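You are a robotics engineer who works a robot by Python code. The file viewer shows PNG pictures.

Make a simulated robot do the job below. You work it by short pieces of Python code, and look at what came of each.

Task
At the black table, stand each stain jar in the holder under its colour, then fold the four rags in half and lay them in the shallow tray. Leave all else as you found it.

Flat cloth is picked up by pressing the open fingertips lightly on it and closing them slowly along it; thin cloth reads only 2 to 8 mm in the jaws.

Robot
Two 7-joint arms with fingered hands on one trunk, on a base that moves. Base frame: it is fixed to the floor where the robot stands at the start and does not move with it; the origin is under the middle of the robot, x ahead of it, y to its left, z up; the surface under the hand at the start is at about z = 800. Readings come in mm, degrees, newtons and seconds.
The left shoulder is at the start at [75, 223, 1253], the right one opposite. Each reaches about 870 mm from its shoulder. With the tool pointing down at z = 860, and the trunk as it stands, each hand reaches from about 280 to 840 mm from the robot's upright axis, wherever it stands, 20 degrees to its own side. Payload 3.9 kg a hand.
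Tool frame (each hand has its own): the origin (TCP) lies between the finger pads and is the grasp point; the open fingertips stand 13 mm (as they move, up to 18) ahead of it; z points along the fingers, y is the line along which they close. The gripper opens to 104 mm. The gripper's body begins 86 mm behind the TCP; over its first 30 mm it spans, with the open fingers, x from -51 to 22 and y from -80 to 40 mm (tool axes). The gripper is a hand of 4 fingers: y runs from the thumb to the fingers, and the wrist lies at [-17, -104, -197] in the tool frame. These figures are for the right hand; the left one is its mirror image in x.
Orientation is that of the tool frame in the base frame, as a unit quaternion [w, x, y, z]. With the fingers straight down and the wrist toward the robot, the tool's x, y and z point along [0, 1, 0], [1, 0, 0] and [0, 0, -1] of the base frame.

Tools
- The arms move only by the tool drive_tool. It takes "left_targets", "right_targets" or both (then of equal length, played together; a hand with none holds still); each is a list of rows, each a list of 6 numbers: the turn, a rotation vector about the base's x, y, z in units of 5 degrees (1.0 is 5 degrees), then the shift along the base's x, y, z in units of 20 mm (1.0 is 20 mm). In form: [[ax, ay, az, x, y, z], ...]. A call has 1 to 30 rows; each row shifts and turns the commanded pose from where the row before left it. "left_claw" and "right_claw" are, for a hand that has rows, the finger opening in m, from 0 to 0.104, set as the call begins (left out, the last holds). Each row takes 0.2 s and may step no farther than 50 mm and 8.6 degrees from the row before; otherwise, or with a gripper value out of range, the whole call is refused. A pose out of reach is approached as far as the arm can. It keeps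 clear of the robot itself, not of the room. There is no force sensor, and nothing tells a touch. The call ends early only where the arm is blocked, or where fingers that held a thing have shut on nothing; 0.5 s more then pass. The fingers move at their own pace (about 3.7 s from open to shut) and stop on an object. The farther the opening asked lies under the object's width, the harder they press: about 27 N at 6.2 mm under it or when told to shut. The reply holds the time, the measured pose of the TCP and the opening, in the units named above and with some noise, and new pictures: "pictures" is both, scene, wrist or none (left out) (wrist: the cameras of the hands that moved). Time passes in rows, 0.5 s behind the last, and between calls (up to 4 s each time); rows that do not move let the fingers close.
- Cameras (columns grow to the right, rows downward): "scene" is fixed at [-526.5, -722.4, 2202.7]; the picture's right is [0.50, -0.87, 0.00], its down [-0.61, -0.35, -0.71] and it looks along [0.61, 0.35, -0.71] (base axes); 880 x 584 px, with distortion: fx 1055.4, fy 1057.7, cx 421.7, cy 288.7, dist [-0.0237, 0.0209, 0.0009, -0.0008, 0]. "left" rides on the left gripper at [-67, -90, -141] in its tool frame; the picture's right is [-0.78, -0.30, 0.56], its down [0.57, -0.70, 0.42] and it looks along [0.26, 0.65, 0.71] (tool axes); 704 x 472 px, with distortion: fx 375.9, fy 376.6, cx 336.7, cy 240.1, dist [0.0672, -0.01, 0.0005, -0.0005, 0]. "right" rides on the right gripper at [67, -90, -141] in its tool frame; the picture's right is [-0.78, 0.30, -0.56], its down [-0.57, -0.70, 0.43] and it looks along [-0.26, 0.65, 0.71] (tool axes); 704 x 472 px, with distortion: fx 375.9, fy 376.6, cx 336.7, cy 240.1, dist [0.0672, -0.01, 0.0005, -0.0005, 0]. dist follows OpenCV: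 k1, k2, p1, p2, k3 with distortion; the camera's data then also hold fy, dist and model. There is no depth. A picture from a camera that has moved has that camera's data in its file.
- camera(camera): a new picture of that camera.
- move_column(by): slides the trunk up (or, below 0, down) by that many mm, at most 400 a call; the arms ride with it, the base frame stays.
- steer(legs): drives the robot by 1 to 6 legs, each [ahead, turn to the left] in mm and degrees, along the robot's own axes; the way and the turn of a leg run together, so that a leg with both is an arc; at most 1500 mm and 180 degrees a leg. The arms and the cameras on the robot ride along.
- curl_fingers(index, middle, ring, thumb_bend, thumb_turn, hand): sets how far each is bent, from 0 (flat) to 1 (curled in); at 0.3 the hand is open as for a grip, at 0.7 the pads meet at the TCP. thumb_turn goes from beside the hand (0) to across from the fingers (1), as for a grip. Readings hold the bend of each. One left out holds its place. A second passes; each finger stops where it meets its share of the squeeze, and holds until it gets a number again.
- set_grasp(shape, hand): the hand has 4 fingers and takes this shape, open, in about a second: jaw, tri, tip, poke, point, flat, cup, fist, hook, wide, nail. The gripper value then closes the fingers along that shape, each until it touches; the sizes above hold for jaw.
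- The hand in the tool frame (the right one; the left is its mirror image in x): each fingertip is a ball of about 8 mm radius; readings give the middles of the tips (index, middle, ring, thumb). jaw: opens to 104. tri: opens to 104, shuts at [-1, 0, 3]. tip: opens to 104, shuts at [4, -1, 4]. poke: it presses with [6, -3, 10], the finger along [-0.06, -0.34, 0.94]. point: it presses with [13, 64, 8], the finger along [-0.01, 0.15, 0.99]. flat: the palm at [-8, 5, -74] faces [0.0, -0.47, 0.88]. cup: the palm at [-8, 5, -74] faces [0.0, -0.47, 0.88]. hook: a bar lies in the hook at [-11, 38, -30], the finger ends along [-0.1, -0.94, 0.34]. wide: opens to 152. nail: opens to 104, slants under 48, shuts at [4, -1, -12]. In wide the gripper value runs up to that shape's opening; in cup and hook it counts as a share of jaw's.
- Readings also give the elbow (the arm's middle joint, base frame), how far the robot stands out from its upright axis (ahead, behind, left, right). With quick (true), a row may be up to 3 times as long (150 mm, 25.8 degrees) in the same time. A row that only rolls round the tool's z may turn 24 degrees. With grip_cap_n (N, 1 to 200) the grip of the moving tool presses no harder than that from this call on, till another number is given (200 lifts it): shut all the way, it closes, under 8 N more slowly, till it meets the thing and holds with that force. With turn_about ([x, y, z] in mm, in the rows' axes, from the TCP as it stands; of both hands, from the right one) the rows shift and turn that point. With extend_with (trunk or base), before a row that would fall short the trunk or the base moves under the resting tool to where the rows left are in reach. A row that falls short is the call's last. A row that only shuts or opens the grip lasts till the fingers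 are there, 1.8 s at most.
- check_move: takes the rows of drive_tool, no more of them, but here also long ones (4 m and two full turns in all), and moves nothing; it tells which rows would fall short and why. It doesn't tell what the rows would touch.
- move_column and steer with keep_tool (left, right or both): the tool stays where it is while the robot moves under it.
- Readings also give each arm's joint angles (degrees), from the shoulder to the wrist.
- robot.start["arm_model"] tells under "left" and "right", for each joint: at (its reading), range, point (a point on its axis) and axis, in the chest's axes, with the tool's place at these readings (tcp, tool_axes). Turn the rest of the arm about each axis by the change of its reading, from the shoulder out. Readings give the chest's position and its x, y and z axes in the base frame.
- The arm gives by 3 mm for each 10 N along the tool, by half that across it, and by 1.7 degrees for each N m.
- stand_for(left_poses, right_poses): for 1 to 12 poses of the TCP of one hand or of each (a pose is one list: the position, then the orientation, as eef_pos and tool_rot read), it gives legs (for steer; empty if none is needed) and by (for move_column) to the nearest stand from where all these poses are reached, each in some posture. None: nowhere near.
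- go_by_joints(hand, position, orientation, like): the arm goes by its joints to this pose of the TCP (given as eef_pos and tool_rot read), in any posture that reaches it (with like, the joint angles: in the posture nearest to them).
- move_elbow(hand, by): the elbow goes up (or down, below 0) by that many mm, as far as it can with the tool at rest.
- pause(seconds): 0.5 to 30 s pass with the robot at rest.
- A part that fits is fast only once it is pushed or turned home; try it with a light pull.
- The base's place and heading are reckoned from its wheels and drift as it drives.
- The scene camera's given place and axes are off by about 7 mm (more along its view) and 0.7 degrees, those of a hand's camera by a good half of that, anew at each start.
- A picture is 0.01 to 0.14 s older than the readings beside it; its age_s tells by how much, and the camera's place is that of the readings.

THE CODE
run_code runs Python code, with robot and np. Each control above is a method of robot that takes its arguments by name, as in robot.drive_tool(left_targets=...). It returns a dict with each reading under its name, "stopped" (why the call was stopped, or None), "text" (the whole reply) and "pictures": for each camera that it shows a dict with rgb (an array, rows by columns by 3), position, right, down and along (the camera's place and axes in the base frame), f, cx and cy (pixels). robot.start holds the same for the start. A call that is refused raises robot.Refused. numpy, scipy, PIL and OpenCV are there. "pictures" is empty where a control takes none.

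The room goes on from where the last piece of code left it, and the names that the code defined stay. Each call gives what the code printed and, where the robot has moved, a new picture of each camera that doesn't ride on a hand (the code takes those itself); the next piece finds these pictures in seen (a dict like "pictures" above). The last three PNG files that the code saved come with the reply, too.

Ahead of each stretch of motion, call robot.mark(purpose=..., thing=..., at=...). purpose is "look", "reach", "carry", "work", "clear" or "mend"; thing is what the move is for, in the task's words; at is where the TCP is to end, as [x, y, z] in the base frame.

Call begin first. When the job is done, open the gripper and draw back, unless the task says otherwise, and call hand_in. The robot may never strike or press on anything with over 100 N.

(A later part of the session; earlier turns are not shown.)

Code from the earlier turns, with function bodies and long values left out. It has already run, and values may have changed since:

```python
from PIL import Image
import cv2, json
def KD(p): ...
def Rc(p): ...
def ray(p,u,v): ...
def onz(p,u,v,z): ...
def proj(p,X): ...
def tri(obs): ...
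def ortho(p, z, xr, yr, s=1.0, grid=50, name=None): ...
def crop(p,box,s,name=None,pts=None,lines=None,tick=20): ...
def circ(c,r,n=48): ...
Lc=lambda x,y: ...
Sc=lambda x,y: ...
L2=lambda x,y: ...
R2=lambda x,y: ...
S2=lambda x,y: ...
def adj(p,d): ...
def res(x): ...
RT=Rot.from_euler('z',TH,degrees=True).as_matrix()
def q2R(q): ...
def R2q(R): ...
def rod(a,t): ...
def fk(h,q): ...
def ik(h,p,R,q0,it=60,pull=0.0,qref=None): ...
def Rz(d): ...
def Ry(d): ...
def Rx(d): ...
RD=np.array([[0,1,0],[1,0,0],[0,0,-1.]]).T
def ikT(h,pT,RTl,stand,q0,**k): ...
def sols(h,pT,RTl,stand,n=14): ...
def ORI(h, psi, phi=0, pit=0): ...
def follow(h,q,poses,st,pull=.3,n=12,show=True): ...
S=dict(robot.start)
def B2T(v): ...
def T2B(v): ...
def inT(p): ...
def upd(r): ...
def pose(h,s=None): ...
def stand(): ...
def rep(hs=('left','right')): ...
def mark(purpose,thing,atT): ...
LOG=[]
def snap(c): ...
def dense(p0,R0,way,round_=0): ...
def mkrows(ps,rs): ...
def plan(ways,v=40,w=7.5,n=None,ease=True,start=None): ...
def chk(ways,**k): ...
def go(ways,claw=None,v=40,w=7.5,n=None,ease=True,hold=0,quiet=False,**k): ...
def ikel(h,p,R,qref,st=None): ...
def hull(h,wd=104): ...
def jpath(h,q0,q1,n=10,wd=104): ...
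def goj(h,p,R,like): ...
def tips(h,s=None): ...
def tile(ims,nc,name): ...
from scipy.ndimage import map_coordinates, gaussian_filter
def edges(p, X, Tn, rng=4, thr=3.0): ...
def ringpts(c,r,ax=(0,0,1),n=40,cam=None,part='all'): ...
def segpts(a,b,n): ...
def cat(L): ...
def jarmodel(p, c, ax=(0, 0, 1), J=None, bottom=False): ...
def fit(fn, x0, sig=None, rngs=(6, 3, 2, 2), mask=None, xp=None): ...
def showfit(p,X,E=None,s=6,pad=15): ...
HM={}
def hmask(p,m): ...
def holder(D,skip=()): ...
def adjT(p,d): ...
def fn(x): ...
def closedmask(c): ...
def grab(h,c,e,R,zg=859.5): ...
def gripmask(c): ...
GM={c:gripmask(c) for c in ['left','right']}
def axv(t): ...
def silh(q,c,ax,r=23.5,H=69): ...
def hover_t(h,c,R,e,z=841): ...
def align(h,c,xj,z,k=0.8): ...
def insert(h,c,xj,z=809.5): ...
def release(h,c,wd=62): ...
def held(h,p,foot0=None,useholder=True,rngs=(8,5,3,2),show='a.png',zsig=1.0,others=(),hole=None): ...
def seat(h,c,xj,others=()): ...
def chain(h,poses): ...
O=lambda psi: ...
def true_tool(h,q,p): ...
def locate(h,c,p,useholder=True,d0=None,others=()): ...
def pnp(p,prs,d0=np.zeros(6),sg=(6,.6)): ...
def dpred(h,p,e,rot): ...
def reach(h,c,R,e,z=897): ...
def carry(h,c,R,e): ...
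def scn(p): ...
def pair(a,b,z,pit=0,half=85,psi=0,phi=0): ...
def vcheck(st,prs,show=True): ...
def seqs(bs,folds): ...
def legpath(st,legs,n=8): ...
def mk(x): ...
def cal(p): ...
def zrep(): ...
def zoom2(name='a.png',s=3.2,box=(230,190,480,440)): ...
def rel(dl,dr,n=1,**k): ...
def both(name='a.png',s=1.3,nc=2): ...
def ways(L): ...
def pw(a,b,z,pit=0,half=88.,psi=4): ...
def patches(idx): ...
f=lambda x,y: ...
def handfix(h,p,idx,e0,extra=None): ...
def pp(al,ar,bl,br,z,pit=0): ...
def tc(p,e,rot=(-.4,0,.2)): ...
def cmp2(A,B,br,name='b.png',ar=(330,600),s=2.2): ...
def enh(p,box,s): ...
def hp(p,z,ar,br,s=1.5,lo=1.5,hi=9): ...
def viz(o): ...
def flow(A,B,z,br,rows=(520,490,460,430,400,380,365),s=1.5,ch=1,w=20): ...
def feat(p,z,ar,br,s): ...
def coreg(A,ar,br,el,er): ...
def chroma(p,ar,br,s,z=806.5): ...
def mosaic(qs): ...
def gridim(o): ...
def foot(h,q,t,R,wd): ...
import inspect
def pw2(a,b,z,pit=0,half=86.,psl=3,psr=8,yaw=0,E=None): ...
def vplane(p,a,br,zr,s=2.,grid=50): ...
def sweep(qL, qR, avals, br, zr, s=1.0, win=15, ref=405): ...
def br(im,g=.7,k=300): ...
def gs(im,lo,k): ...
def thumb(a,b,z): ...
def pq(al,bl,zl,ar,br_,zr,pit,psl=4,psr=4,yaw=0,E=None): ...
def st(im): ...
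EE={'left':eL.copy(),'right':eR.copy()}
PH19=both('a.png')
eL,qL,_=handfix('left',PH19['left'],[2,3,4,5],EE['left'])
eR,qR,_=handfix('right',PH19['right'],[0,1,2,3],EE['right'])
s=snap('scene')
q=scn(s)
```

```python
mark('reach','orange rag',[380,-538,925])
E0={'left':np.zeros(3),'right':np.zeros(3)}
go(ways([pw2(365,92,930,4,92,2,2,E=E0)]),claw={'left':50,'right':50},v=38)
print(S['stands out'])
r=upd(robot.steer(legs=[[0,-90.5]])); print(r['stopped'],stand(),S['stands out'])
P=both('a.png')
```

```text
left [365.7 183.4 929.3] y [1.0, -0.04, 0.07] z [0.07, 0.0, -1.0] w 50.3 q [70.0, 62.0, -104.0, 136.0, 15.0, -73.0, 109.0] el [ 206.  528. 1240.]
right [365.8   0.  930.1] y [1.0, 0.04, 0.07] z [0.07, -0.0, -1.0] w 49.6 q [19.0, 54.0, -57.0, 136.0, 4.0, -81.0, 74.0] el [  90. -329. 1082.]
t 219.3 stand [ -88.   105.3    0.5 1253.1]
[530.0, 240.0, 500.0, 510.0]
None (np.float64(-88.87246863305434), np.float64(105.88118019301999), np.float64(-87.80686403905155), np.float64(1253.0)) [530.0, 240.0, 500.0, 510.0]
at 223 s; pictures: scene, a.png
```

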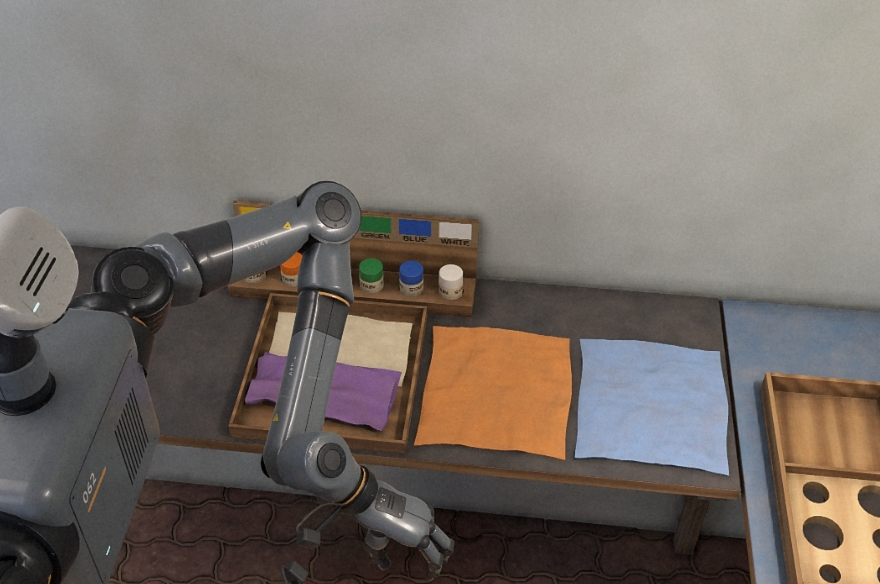

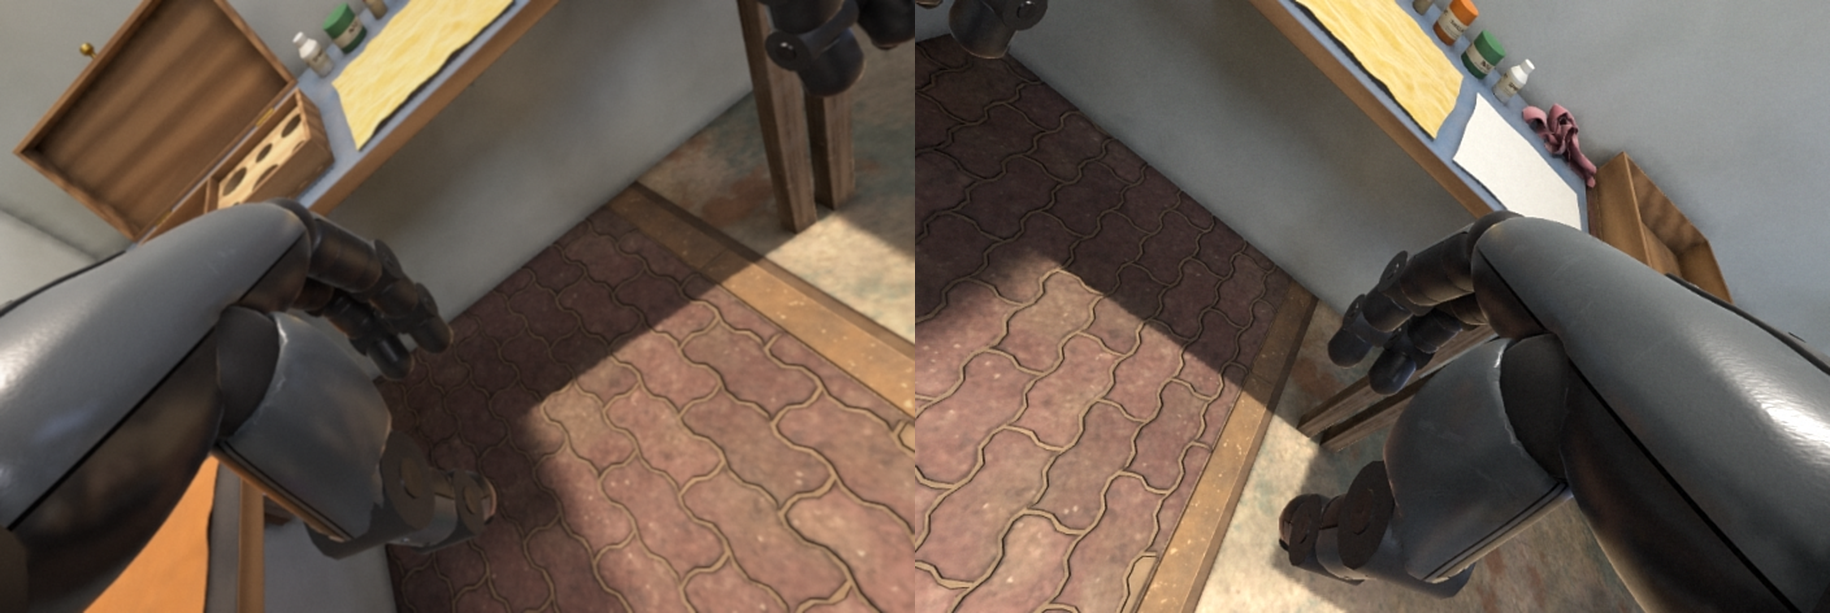

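```python
print(legpath(stand(),[[528,-4.5],[0,92]])[[8,-1]])
r=upd(robot.steer(legs=[[528,-4.5],[0,94]])); print(r['stopped'],stand(),S['stands out']); rep(['left','right'])
P=both('a.png'); PO0=P
```

```text
[[ -89.4 -422.   -92.3]
 [ -89.4 -422.    -0.3]]
None (np.float64(-92.88335779370999), np.float64(-405.918627122439), np.float64(0.4110282663436896), np.float64(1253.0)) [530.0, 240.0, 500.0, 510.0]
left [ 361.1 -328.4  929.1] y [1.0, -0.04, 0.07] z [0.07, 0.0, -1.0] w 50.3 q [70.0, 62.0, -104.0, 136.0, 15.0, -73.0, 109.0] el [ 202.   16. 1239.]
right [ 360.1 -512.   930.3] y [1.0, 0.03, 0.07] z [0.07, -0.0, -1.0] w 49.6 q [19.0, 54.0, -57.0, 136.0, 4.0, -81.0, 74.0] el [  84. -839. 1081.]
t 230.5 stand [ -92.9 -405.9    0.4 1253. ]
at 230 s; pictures: scene, a.png
```

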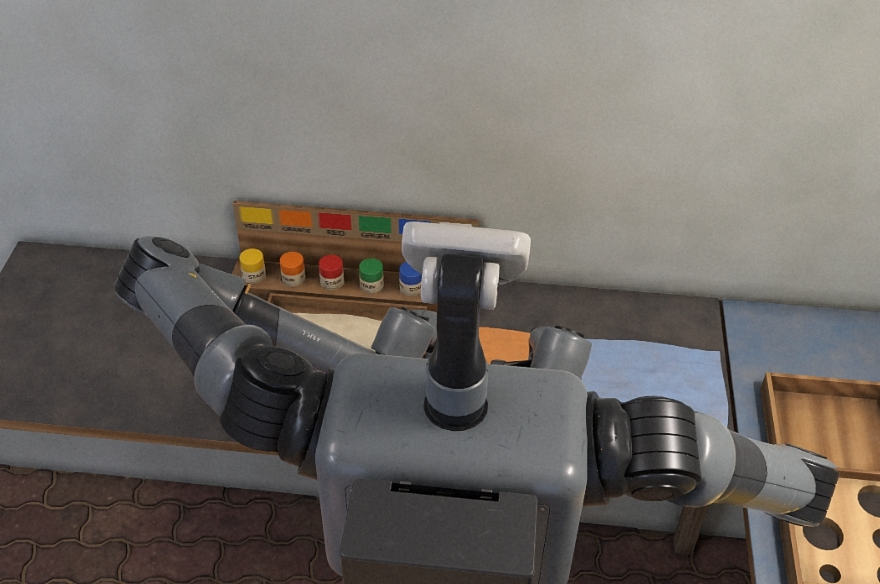

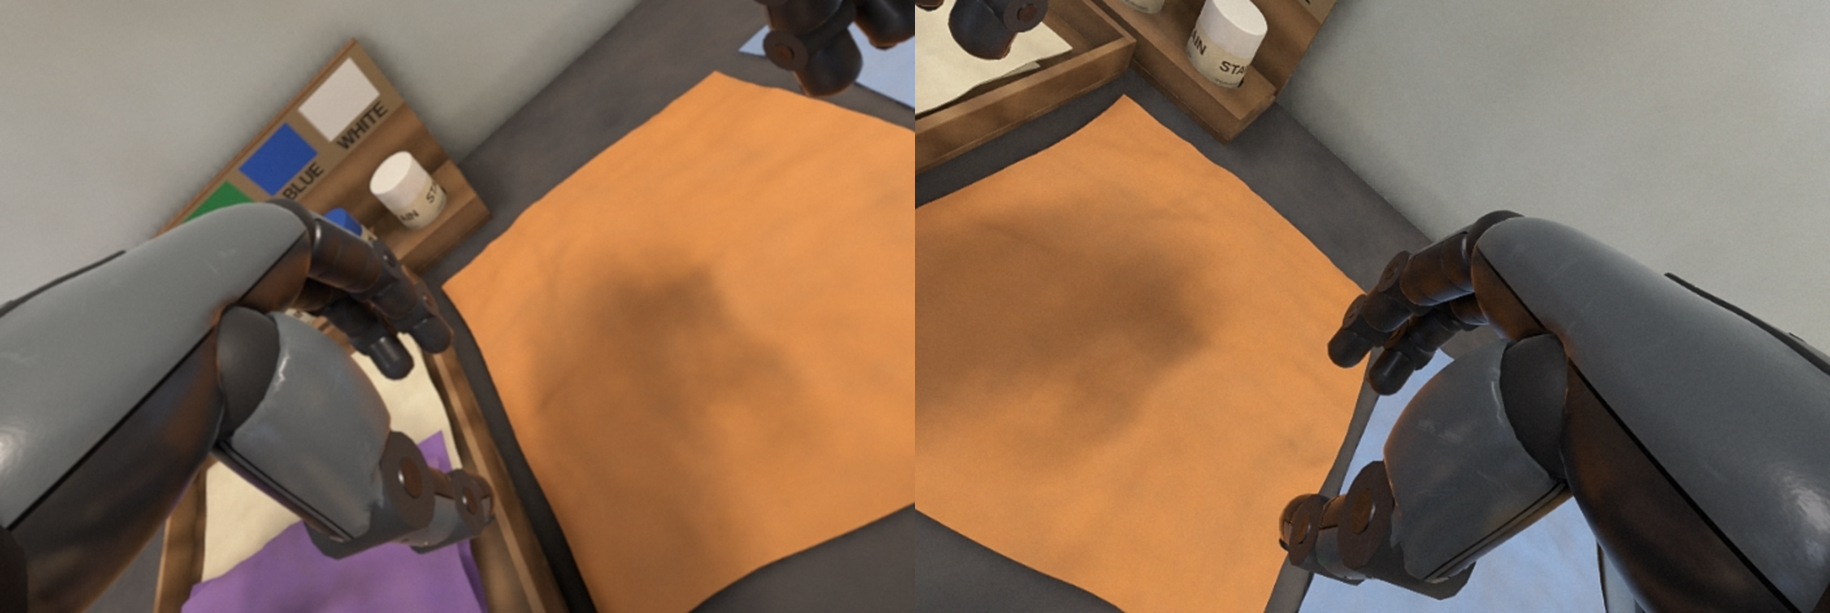

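```python
print(type(LOG), len(LOG)); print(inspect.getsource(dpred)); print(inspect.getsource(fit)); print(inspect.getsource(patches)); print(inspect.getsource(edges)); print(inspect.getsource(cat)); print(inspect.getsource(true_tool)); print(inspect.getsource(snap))
SC0=scn(s)
def outline(q,box,col,z=805.):
    # sub-pixel-ish outline of a rag from an ortho picture
    sc=2.; im=np.array(ortho(q,z,box[0],box[1],sc,0)).astype(float)
    f={'orange':im[...,0]-im[...,2],'blue':im[...,2]}[col]; lo,hi=np.percentile(f,[3,70]); m=(cv2.GaussianBlur(f,(0,0),1.5)>(lo+hi)/2).astype(np.uint8)
    n,lab=cv2.connectedComponents(m); m=(lab==lab[m.shape[0]//2,m.shape[1]//2]).astype(np.uint8)
    c=max(cv2.findContours(m,cv2.RETR_EXTERNAL,cv2.CHAIN_APPROX_NONE)[0],key=len)[:,0].astype(float)
    return np.stack([box[0][1]-c[:,1]/sc,box[1][1]-c[:,0]/sc,np.full(len(c),z)],1)
OO=outline(SC0,((262,580),(-580,-312)),'orange'); OB=outline(SC0,((262,580),(-838,-574)),'blue')
for O,bs in [(OO,(-335,-357,-400,-446,-490,-535,-555)),(OB,(-598,-620,-660,-709,-760,-798,-820))]:
    for b in bs:
        m=abs(O[:,1]-b)<2; a=O[m,0]; lo,hi=a[a<420].mean(),a[a>420].mean(); print(b,round(lo,1),round(hi,1),'mid',round((lo+hi)/2,1),'len',round(hi-lo,1))
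    for a in (300,423,545):
        m=abs(O[:,0]-a)<2; b=O[m,1]; c=O[:,1].mean(); print('a',a,round(b[b>c].mean(),1),round(b[b<c].mean(),1))
ortho(SC0,805,(240,600),(-870,-290),2.6,50,'b.png')
```

```text
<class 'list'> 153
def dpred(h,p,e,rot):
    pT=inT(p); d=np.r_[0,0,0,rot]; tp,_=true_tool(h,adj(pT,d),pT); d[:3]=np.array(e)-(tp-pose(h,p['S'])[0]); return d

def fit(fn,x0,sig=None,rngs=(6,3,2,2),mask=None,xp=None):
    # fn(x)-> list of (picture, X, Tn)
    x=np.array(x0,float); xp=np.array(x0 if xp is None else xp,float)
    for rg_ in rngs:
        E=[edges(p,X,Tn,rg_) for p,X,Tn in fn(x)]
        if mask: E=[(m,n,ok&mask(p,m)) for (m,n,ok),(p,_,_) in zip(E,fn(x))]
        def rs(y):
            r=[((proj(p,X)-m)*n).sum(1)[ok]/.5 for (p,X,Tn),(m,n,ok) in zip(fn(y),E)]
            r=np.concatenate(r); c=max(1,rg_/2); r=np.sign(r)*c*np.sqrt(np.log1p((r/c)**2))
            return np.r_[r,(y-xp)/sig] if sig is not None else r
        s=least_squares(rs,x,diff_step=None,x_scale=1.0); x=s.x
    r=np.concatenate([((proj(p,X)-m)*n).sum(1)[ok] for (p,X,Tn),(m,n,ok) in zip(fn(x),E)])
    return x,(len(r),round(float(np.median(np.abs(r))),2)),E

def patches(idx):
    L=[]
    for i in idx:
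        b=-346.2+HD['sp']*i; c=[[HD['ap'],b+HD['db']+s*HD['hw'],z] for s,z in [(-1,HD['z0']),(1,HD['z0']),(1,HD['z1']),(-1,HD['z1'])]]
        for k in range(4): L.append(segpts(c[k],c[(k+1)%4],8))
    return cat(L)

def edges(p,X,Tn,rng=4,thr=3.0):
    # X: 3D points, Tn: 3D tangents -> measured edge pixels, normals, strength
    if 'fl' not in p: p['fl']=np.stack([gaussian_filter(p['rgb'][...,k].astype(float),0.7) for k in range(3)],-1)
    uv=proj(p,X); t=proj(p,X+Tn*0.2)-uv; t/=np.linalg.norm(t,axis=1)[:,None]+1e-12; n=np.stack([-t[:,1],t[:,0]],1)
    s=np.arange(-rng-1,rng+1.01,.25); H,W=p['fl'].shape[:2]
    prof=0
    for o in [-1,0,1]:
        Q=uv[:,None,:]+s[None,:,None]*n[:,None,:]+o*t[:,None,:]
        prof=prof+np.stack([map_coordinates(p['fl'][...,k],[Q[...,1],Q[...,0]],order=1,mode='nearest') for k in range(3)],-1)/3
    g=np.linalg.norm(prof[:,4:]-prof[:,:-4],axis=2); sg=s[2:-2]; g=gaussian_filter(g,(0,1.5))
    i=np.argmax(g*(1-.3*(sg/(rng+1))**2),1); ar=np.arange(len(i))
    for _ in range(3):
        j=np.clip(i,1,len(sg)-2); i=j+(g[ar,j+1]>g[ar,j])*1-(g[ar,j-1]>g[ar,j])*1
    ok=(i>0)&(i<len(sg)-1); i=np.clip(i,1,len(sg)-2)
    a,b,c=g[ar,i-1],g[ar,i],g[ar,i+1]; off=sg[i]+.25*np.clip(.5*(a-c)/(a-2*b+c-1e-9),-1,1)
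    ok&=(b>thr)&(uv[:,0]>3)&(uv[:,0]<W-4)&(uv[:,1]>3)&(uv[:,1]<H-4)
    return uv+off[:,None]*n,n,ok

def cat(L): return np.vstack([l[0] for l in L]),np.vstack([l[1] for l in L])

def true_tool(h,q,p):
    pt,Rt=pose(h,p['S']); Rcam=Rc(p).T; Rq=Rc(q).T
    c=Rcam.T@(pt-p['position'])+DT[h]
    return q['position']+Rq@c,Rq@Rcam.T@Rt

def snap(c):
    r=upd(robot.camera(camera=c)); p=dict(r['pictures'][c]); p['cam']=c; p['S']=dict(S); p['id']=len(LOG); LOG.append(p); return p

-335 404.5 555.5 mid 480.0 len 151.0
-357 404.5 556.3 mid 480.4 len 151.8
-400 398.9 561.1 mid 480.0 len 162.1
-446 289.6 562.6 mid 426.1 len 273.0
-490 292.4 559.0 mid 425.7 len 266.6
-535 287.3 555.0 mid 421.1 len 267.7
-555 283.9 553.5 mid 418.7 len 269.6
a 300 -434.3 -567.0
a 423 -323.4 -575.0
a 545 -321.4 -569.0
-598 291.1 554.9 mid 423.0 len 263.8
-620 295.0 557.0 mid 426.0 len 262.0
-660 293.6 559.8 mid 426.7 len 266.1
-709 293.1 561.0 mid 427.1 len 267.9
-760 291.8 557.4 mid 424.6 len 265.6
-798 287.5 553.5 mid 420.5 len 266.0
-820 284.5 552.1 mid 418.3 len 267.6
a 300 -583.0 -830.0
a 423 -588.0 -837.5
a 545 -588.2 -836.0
at 230 s; pictures: b.png
```

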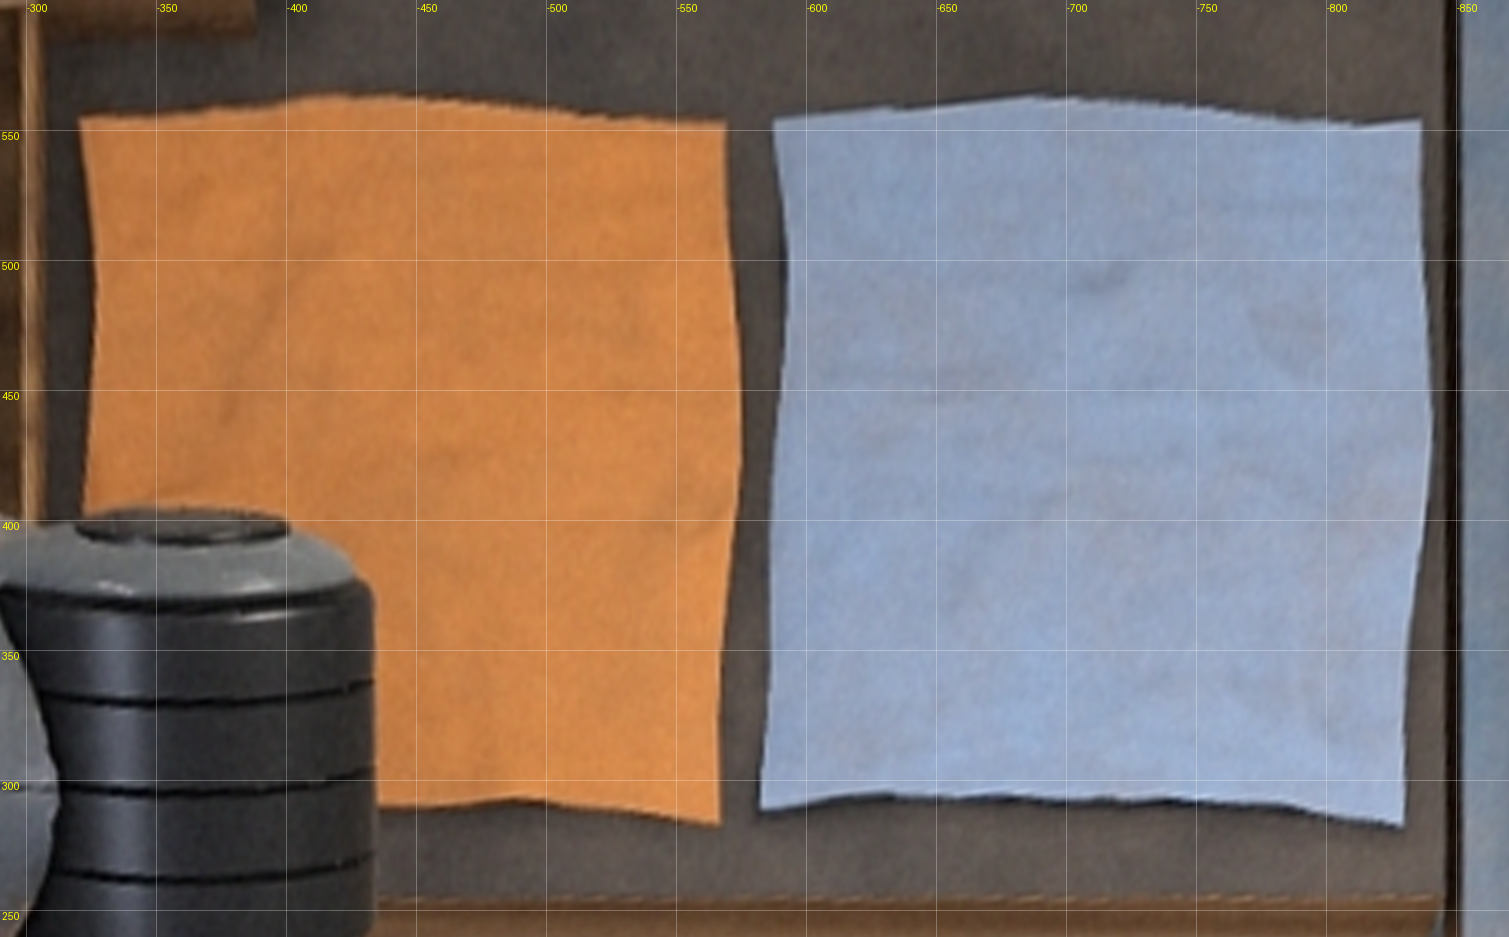

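```python
sc=[p for p in LOG if p['cam']=='scene']
best=None
for p in sc:
    im=np.array(ortho(scn(p),805,(300,545),(-560,-330),.5,0)).astype(float); f=((im[...,0]-im[...,2])>60).mean()
    if f>.995: best=p
print(best['id']); SC1=scn(best)
OO=outline(SC1,((262,580),(-580,-312)),'orange')
from scipy.ndimage import gaussian_filter1d
def model(O,step=14):
    Os=gaussian_filter1d(O,6,axis=0,mode='wrap'); T=np.roll(Os,-4,0)-np.roll(Os,4,0); T/=np.linalg.norm(T,axis=1)[:,None]
    T2=np.roll(Os,-22,0)-Os; T1=Os-np.roll(Os,22,0); c=(T1*T2).sum(1)/np.linalg.norm(T1,axis=1)/np.linalg.norm(T2,axis=1)
    k=np.where(c>.97)[0][::step]; return Os[k],T[k]
MO,MB=model(OO),model(OB); print(len(MO[0]))
for b in (-335,-357,-400,-446,-490,-535,-555):
    m=abs(OO[:,1]-b)<2; a=OO[m,0]; lo,hi=a[a<420].mean(),a[a>420].mean(); print(b,round(lo,1),round(hi,1),'mid',round((lo+hi)/2,1),'len',round(hi-lo,1))
def ragfix(h,p,M,e0,rot0=(-.3,0,.3),R=24):
    pT=inT(p); edges(pT,np.zeros((1,3))+600,np.ones((1,3))); pT['mask']=cv2.dilate(GM[h]|HM[h],np.ones((9,9),np.uint8))
    d0=dpred(h,p,e0,list(rot0))
    G=np.minimum(np.sqrt(sum(gaussian_filter(pT['fl'][...,k],1.5,order=o)**2 for k in range(3) for o in [(0,1),(1,0)])),8)*(pT['mask']==0)
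    best=max(((map_coordinates(G,proj(adj(pT,d0+[da,db,dz,0,0,dy]),M[0])[:,::-1].T,order=1).sum(),da,db,dz,dy) for da in np.arange(-R,R+1,2.) for db in np.arange(-R,R+1,2.) for dz in (0,) for dy in (-1.5,0,1.5)))
    d0[:3]+=best[1:4]; d0[5]+=best[4]
    d,info,_=fit(lambda x:[(adj(pT,x),*M)],d0,np.r_[[4]*3,.3,.3,.8],rngs=(7,4,3,2),mask=hmask)
    q=adj(pT,d); tp,Rr=true_tool(h,q,pT); e=tp-pose(h,p['S'])[0]; print(h,np.round(d,2).tolist(),info,'true',tp,'e',e); return e,q
eL,qL=ragfix('left',PO0['left'],cat([MO,patches([0,1])]),[0,-3,5])
eR,qR=ragfix('right',PO0['right'],MO,[-5,2,-2])
tile([ortho(qL,805,(240,700),(-620,-260),2.2,50),ortho(qR,805,(240,700),(-620,-260),2.2,50)],2,'b.png')
```

```text
145
135
-335 286.9 554.7 mid 420.8 len 267.8
-357 291.4 555.6 mid 423.5 len 264.3
-400 293.1 560.3 mid 426.7 len 267.2
-446 290.0 562.0 mid 426.0 len 272.0
-490 293.0 558.5 mid 425.8 len 265.5
-535 287.7 554.5 mid 421.1 len 266.8
-555 284.4 553.0 mid 418.7 len 268.6
left [-11.85, -8.24, 1.36, -0.37, -0.89, -0.25] (149, 0.19) true [ 351.7 -336.6  932.2] e [-9.4 -8.2  3.1]
right [-9.33, 0.36, -0.76, -0.58, 0.06, -0.1] (69, 0.22) true [ 342.5 -512.7  929.7] e [-17.6  -0.7  -0.6]
at 230 s; pictures: b.png
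```

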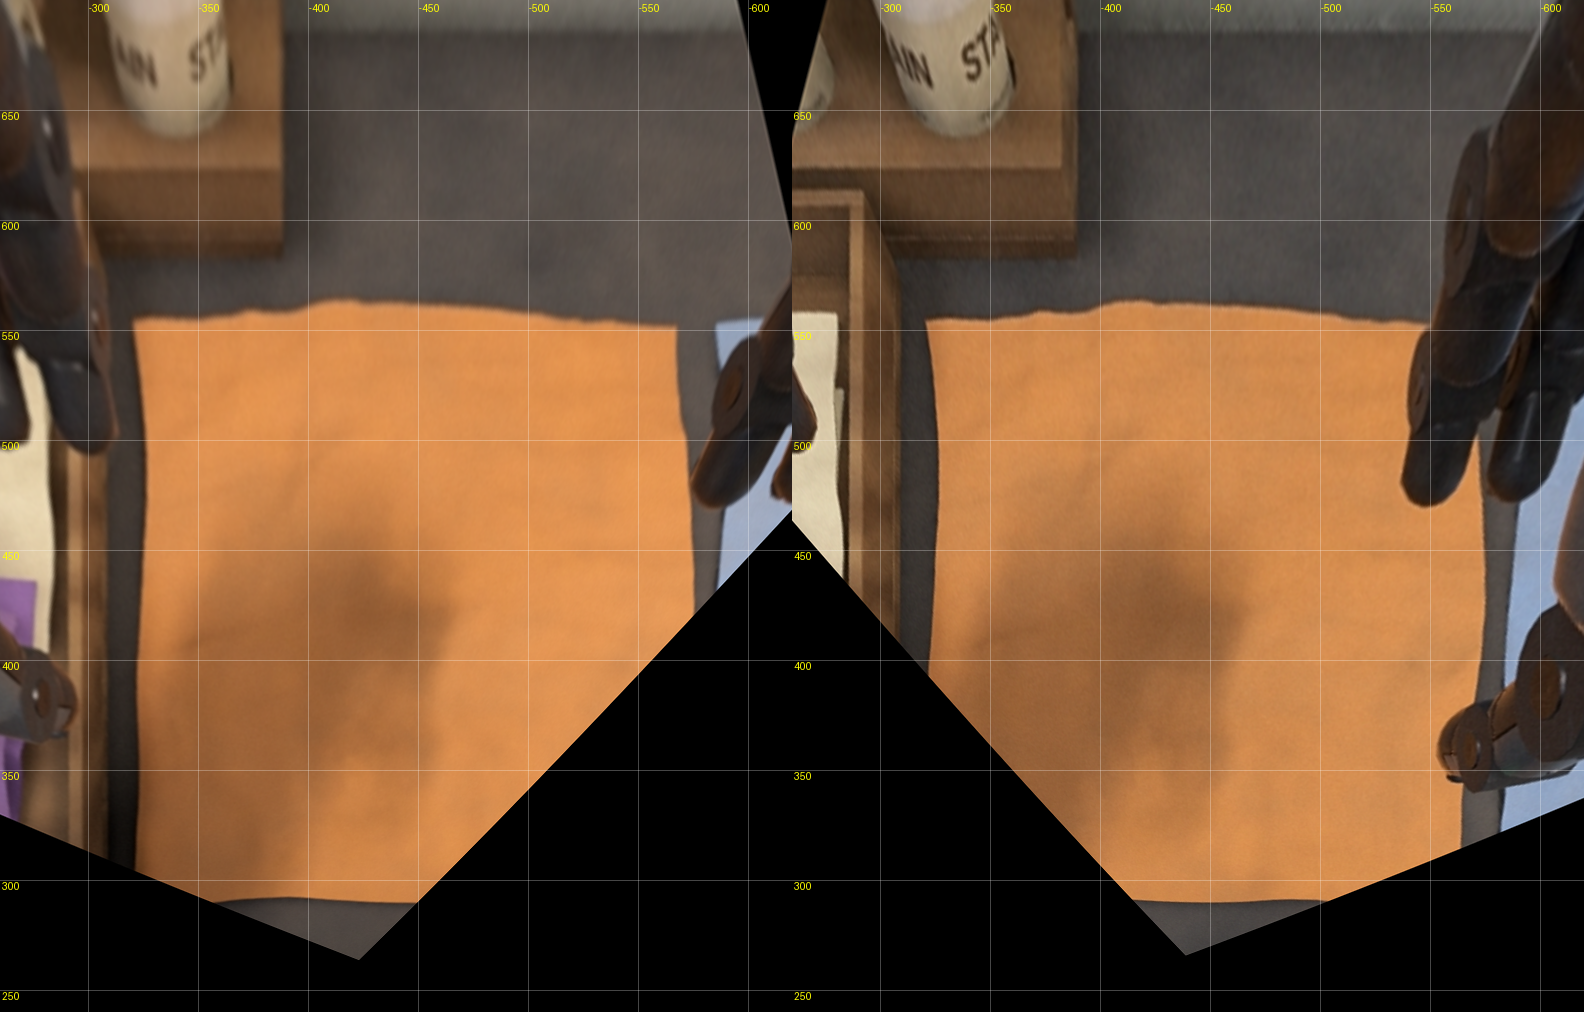

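```python
EE={'left':np.array([-9.6,-8.2,4.5]),'right':np.array([-17.4,-0.7,-1.0])}
GO=pq(426.5,-359,823,424,-538,823,0,0,0)
mark('reach','orange rag',pq(426.5,-359,815,424,-538,815,0,0,0)['right'][0])
go(ways([pq(420,-357,865,417,-537,865,1,0.5,0.5),GO]),v=24)
PO1=both('a.png')
eL,qL=ragfix('left',PO1['left'],MO,EE['left'],(-.4,0,-.2),8)
eR,qR=ragfix('right',PO1['right'],MO,EE['right'],(-.3,0,-.1),8); zrep()
```

```text
left [ 435.9 -351.5  818. ] y [1.0, 0.0, -0.0] z [-0.0, -0.0, -1.0] w 50.3 q [64.0, 45.0, -104.0, 106.0, 18.0, -61.0, 108.0] el [ 234.  -43. 1180.]
right [ 441.2 -537.2  823.6] y [1.0, 0.0, 0.0] z [0.0, 0.0, -1.0] w 49.6 q [23.0, 46.0, -58.0, 109.0, 8.0, -64.0, 71.0] el [ 104. -812. 1063.]
t 232.6 stand [ -92.9 -405.6    0.4 1253.4]
left [-3.9, -8.42, 3.53, -0.55, 0.01, 0.07] (24, 0.34) true [ 432.  -359.9  821.5] e [-3.9 -8.3  3.5]
right [-7.03, -4.72, -2.15, -0.1, 0.01, 0.77] (23, 0.37) true [ 427.1 -540.4  821.7] e [-14.2  -3.2  -1.9]
left [ 435.9 -351.5  818. ] 50.3 [[-10.3, 32.3, 3.6], [11.1, 33.0, 4.1], [-0.4, -33.8, 3.0]] [-0.2  0.   0.1]
right [ 441.2 -537.2  823.6] 49.6 [[10.7, 33.3, 4.1], [-11.0, 33.4, 4.3], [0.7, -33.4, 3.1]] [ 0.2 -0.1  0.1]
at 233 s; pictures: scene, a.png
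```

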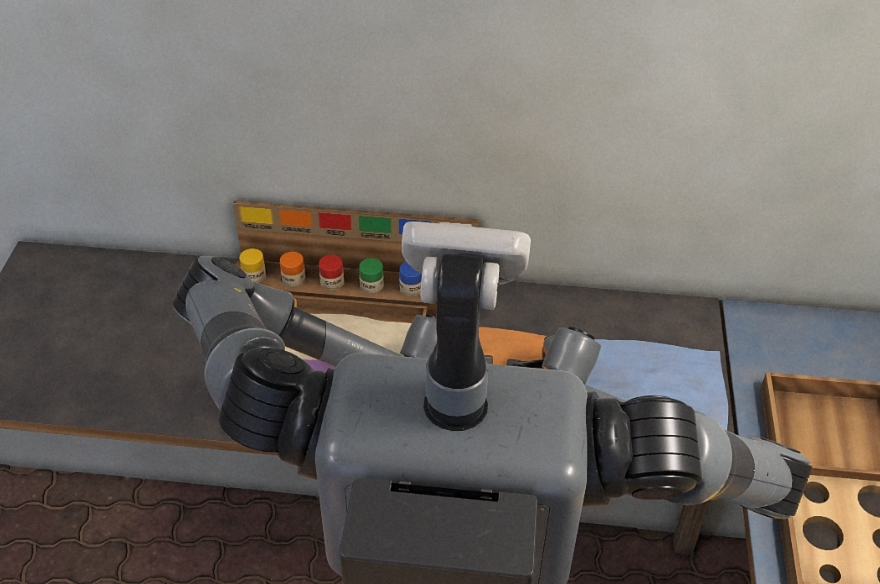

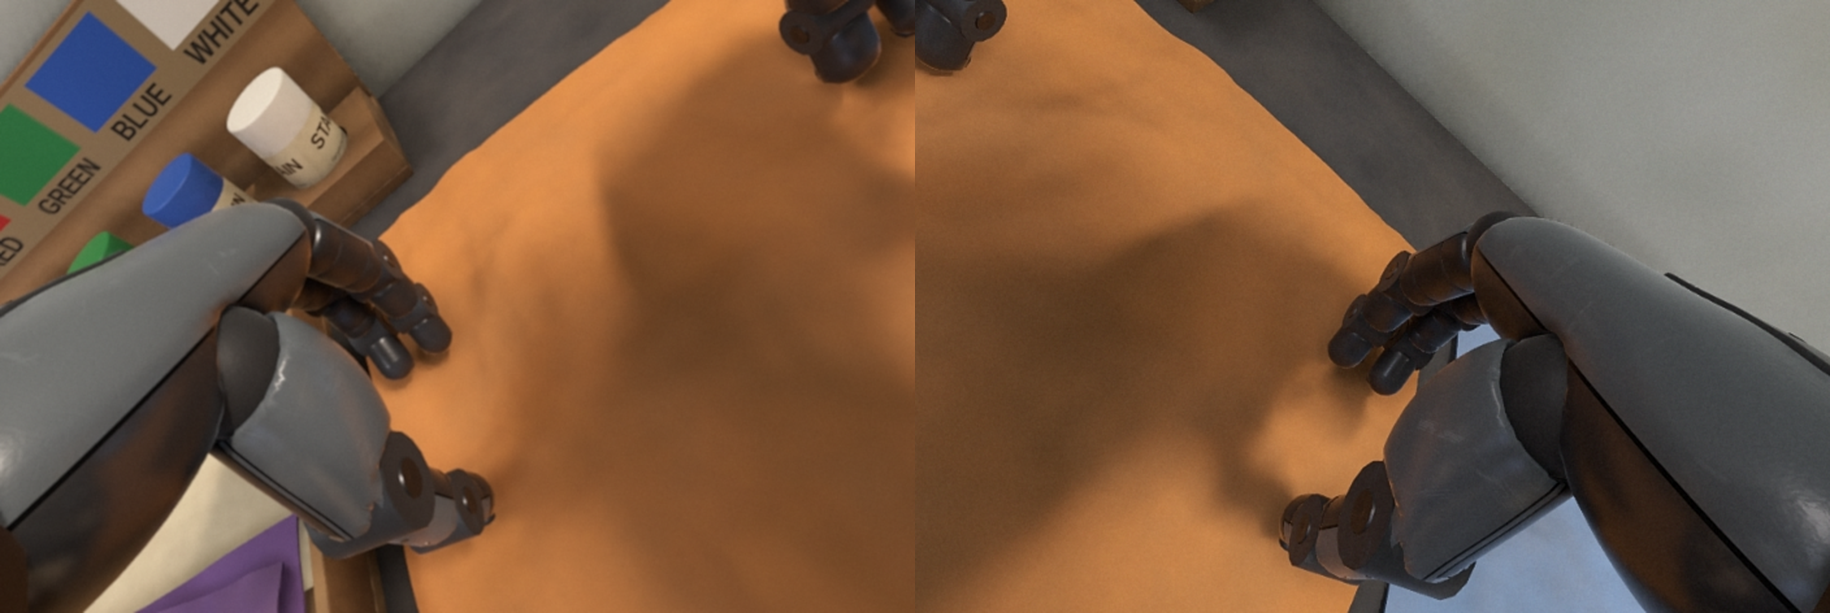

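```python
WL=segpts([686,-400,803.5],[686,-840,803.5],8)
# wall line position from the first fix
im=np.array(ortho(scn(best),803.5,(660,720),(-820,-420),4,0)).astype(float).mean(2)
for j in (100,500,1000,1500):
    pr=im[:,j-60:j+60].mean(1); g=-np.gradient(gaussian_filter1d(pr,2)); print(-420-j/4,720-g.argmax()/4)
eL,qL=ragfix('left',PO1['left'],cat([MO,patches([0,1,2])]),EE['left'],(-.4,0,-.2),8)
tile([ortho(qL,805,(350,700),(-620,-300),2.5,50),ortho(tc(PO1['right'],EE['right'],(-.3,0,-.1)),805,(350,700),(-620,-300),2.5,50)],2,'b.png')
```

```text
-445.0 691.0
-545.0 690.75
-670.0 690.5
-795.0 690.75
left [-11.63, -7.86, 7.07, -0.57, -0.35, -0.26] (86, 0.13) true [ 425.5 -359.8  825.5] e [-10.4  -8.3   7.5]
at 233 s; pictures: b.png
```

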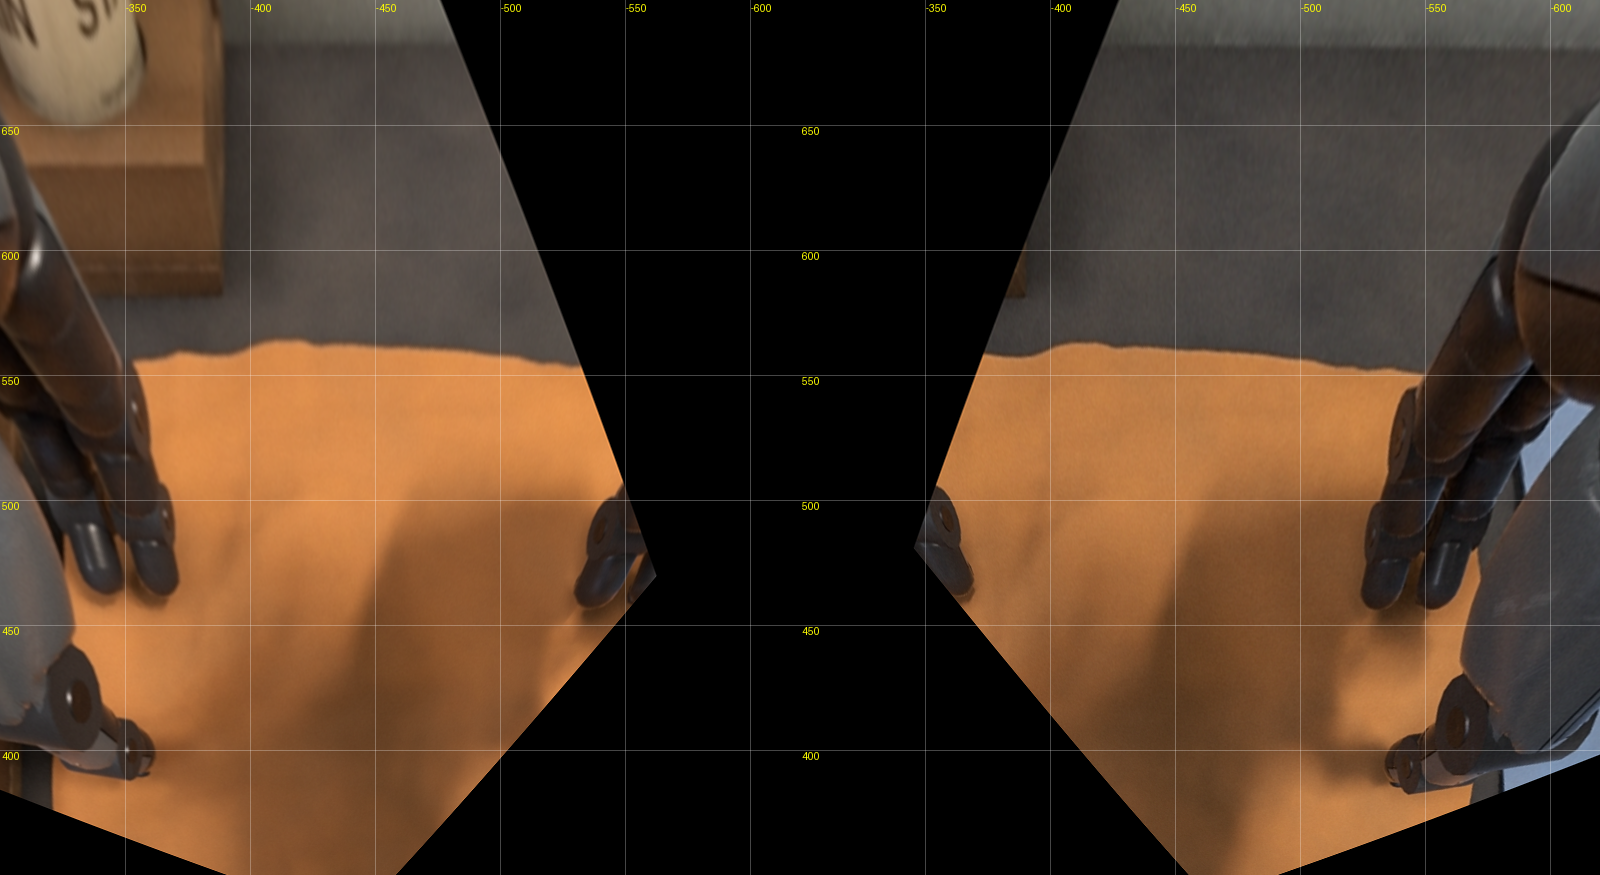

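```python
tl=np.array([436.5,-351,809.5]); tr_=np.array([441,-537.2,816.0])
go({'left':[(tl,RD)],'right':[(tr_,RD)]},n=2,quiet=True); zrep(); print(stand())
```

```text
left [ 436.6 -351.   810.4] 50.4 [[-10.3, 32.3, 3.6], [11.1, 33.0, 4.1], [-0.4, -33.8, 3.0]] [-0.2  0.   0.1]
right [ 441.3 -537.9  816.6] 49.6 [[10.7, 33.3, 4.1], [-11.0, 33.4, 4.3], [0.7, -33.4, 3.1]] [-0.4  0.2  0.1]
(np.float64(-93.12003002074546), np.float64(-405.7088981140732), np.float64(0.3598557162701422), np.float64(1253.4))
at 233 s; pictures: scene
```

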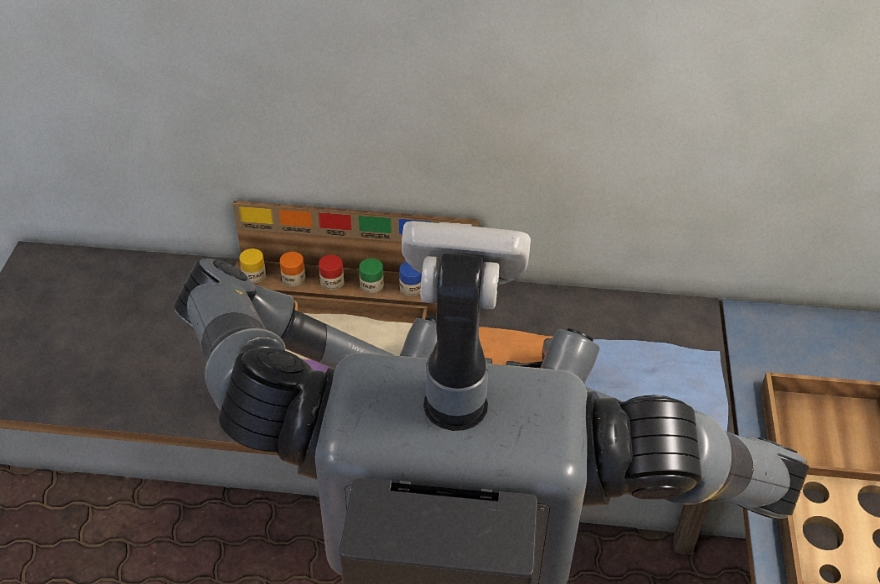

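```python
mark('work','pinch the orange rag at its middle line',tr_)
r=upd(robot.drive_tool(left_targets=[[0,0,0,0,0,-1.2/20]]+[[0.]*6]*10,right_targets=[[0,0,0,0,0,-1.4/20]]+[[0.]*6]*10,left_claw=0,right_claw=0,grip_cap_n=15))
print(r['stopped']); zrep(); PO2=zoom2('a.png')
tile([ortho(tc(PO2['left'],[-10.4,-8.3,6.3],(-.5,-.3,-.2)),805,(350,600),(-620,-300),2.5,50),ortho(tc(PO2['right'],[-16.8,-1,-.5],(-.3,0,-.1)),805,(350,600),(-620,-300),2.5,50)],2,'b.png')
```

```text
None
left [ 437.9 -351.1  811.1] 12.5 [[-7.7, 5.2, 3.5], [11.3, 3.7, 4.5], [0.2, -27.2, 2.7]] [ 0.  -0.3  0.1]
right [ 441.2 -537.5  815.7] 0.0 [[7.3, 3.9, 5.0], [-11.1, 1.5, 4.2], [-1.1, -5.4, 2.6]] [-0.4  0.3  0.1]
at 236 s; pictures: scene, a.png, b.png
```

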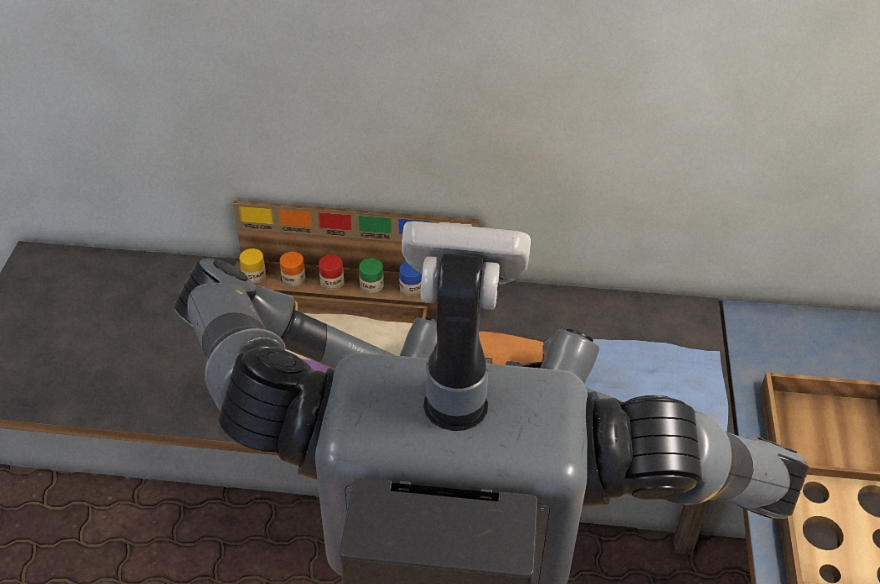

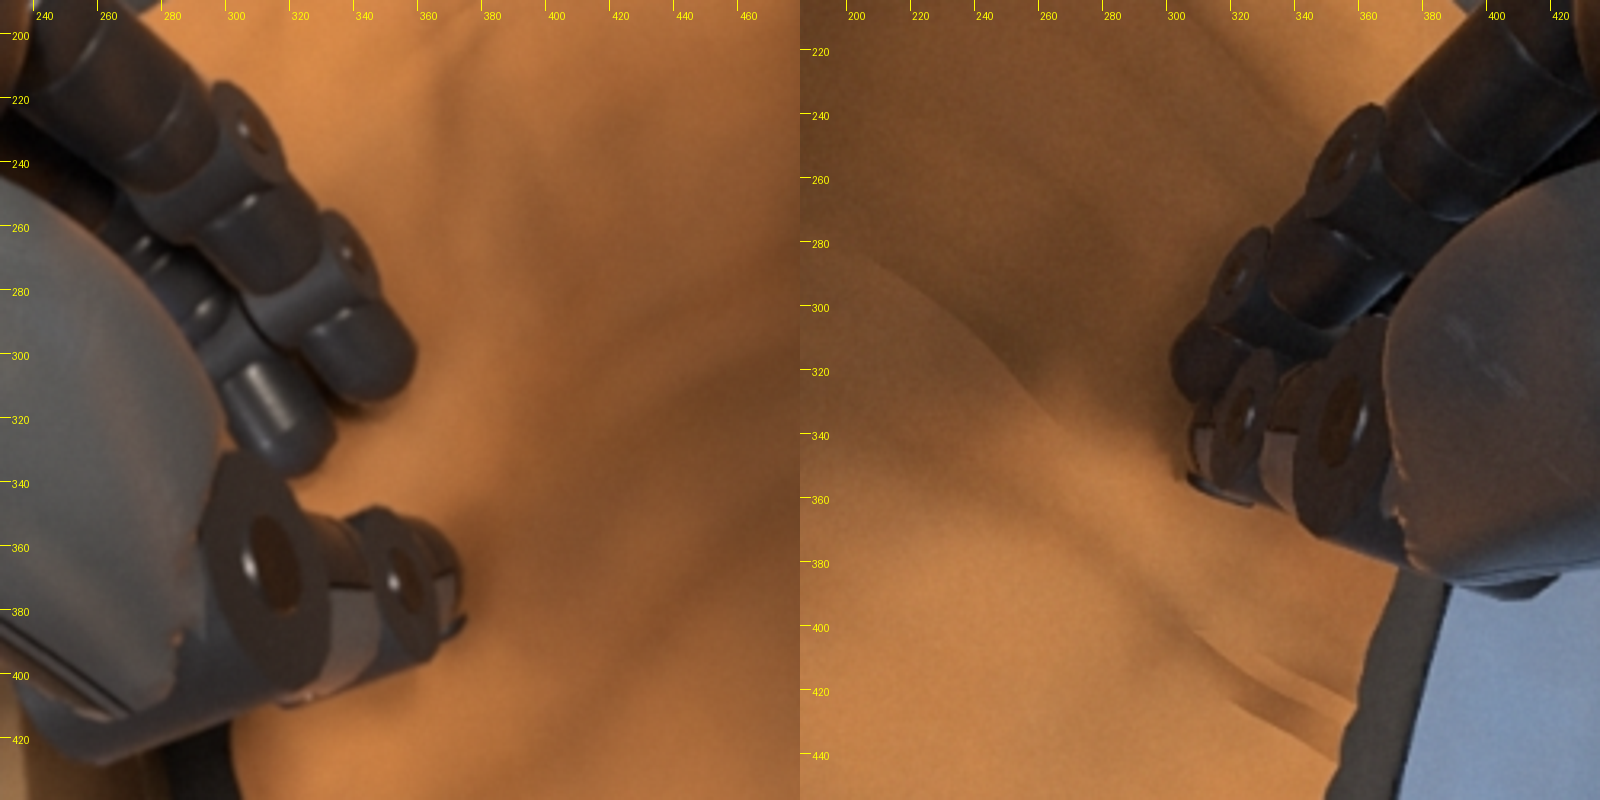

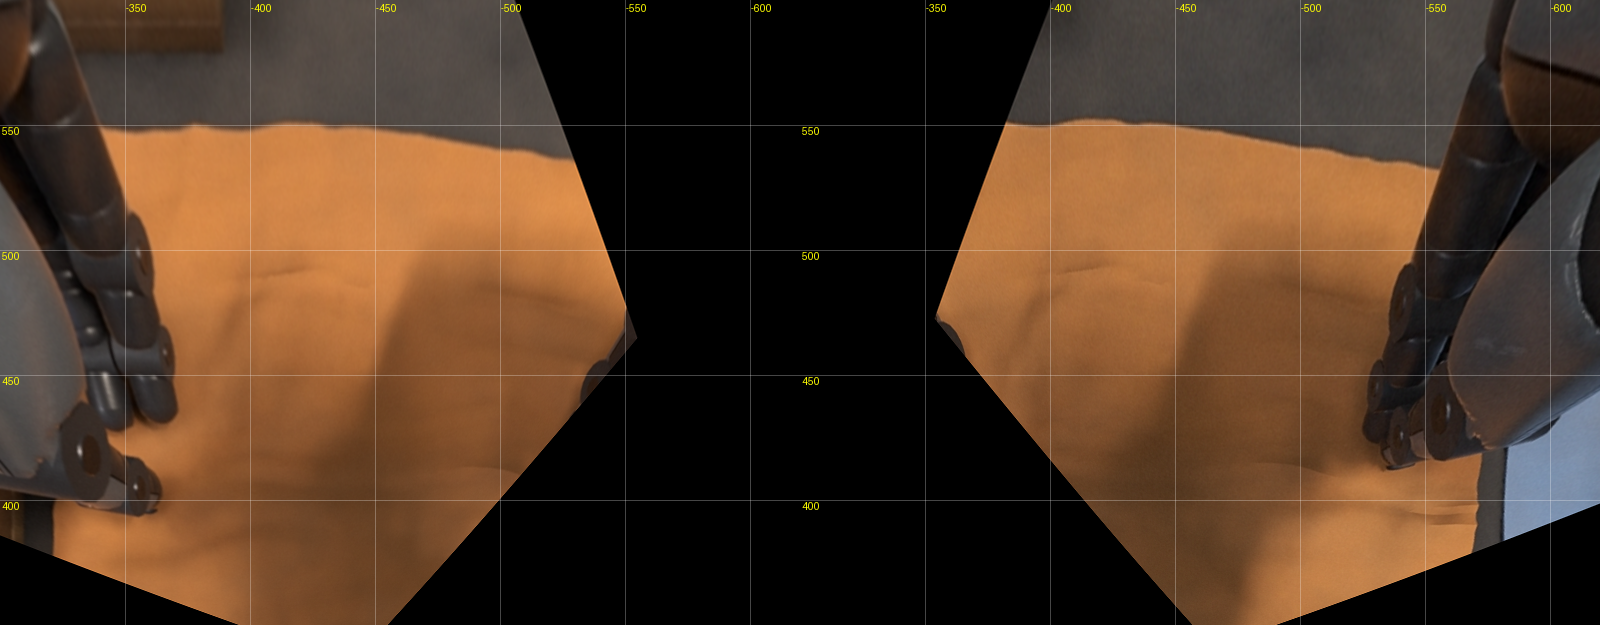

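```python
def row(rot=(0,0,0),d=(0,0,0)): return [float(x) for x in np.r_[RT@np.array(rot,float)/5,RT@np.array(d,float)/20]]
mark('mend','pinch the orange rag again',[426,-537,818])
L=[row((0,1.5,0)),row((0,1.5,0))]+[row()]*5
R=[row(d=(0,0,7)),row((0,-.6,0),(-7,0,0)),row((0,-.6,0),(-8,0,0))]+[row()]*4
r=upd(robot.drive_tool(left_targets=L,right_targets=R,left_claw=0,right_claw=.034))
print(r['stopped']); zrep(); PO3=zoom2('a.png')
tile([ortho(tc(PO3['left'],[-10.4,-8.3,6.3],(-.5,-.3,-.2)),805,(330,600),(-620,-300),2.5,50),ortho(tc(PO3['right'],[-16.8,-1,-.5],(-.3,0,-.1)),805,(330,600),(-620,-300),2.5,50)],2,'b.png')
```

```text
None
left [ 436.4 -350.9  809.2] 0.0 [[-6.5, -0.4, 2.0], [10.7, -4.5, 1.9], [0.0, -9.6, 0.7]] [ 0.1  3.  -0. ]
right [ 426.5 -537.6  822.6] 34.6 [[8.8, 25.1, 4.4], [-11.5, 25.2, 4.4], [0.4, -24.7, 3.4]] [-0.4 -1.  -0.3]
at 238 s; pictures: scene, a.png, b.png
```

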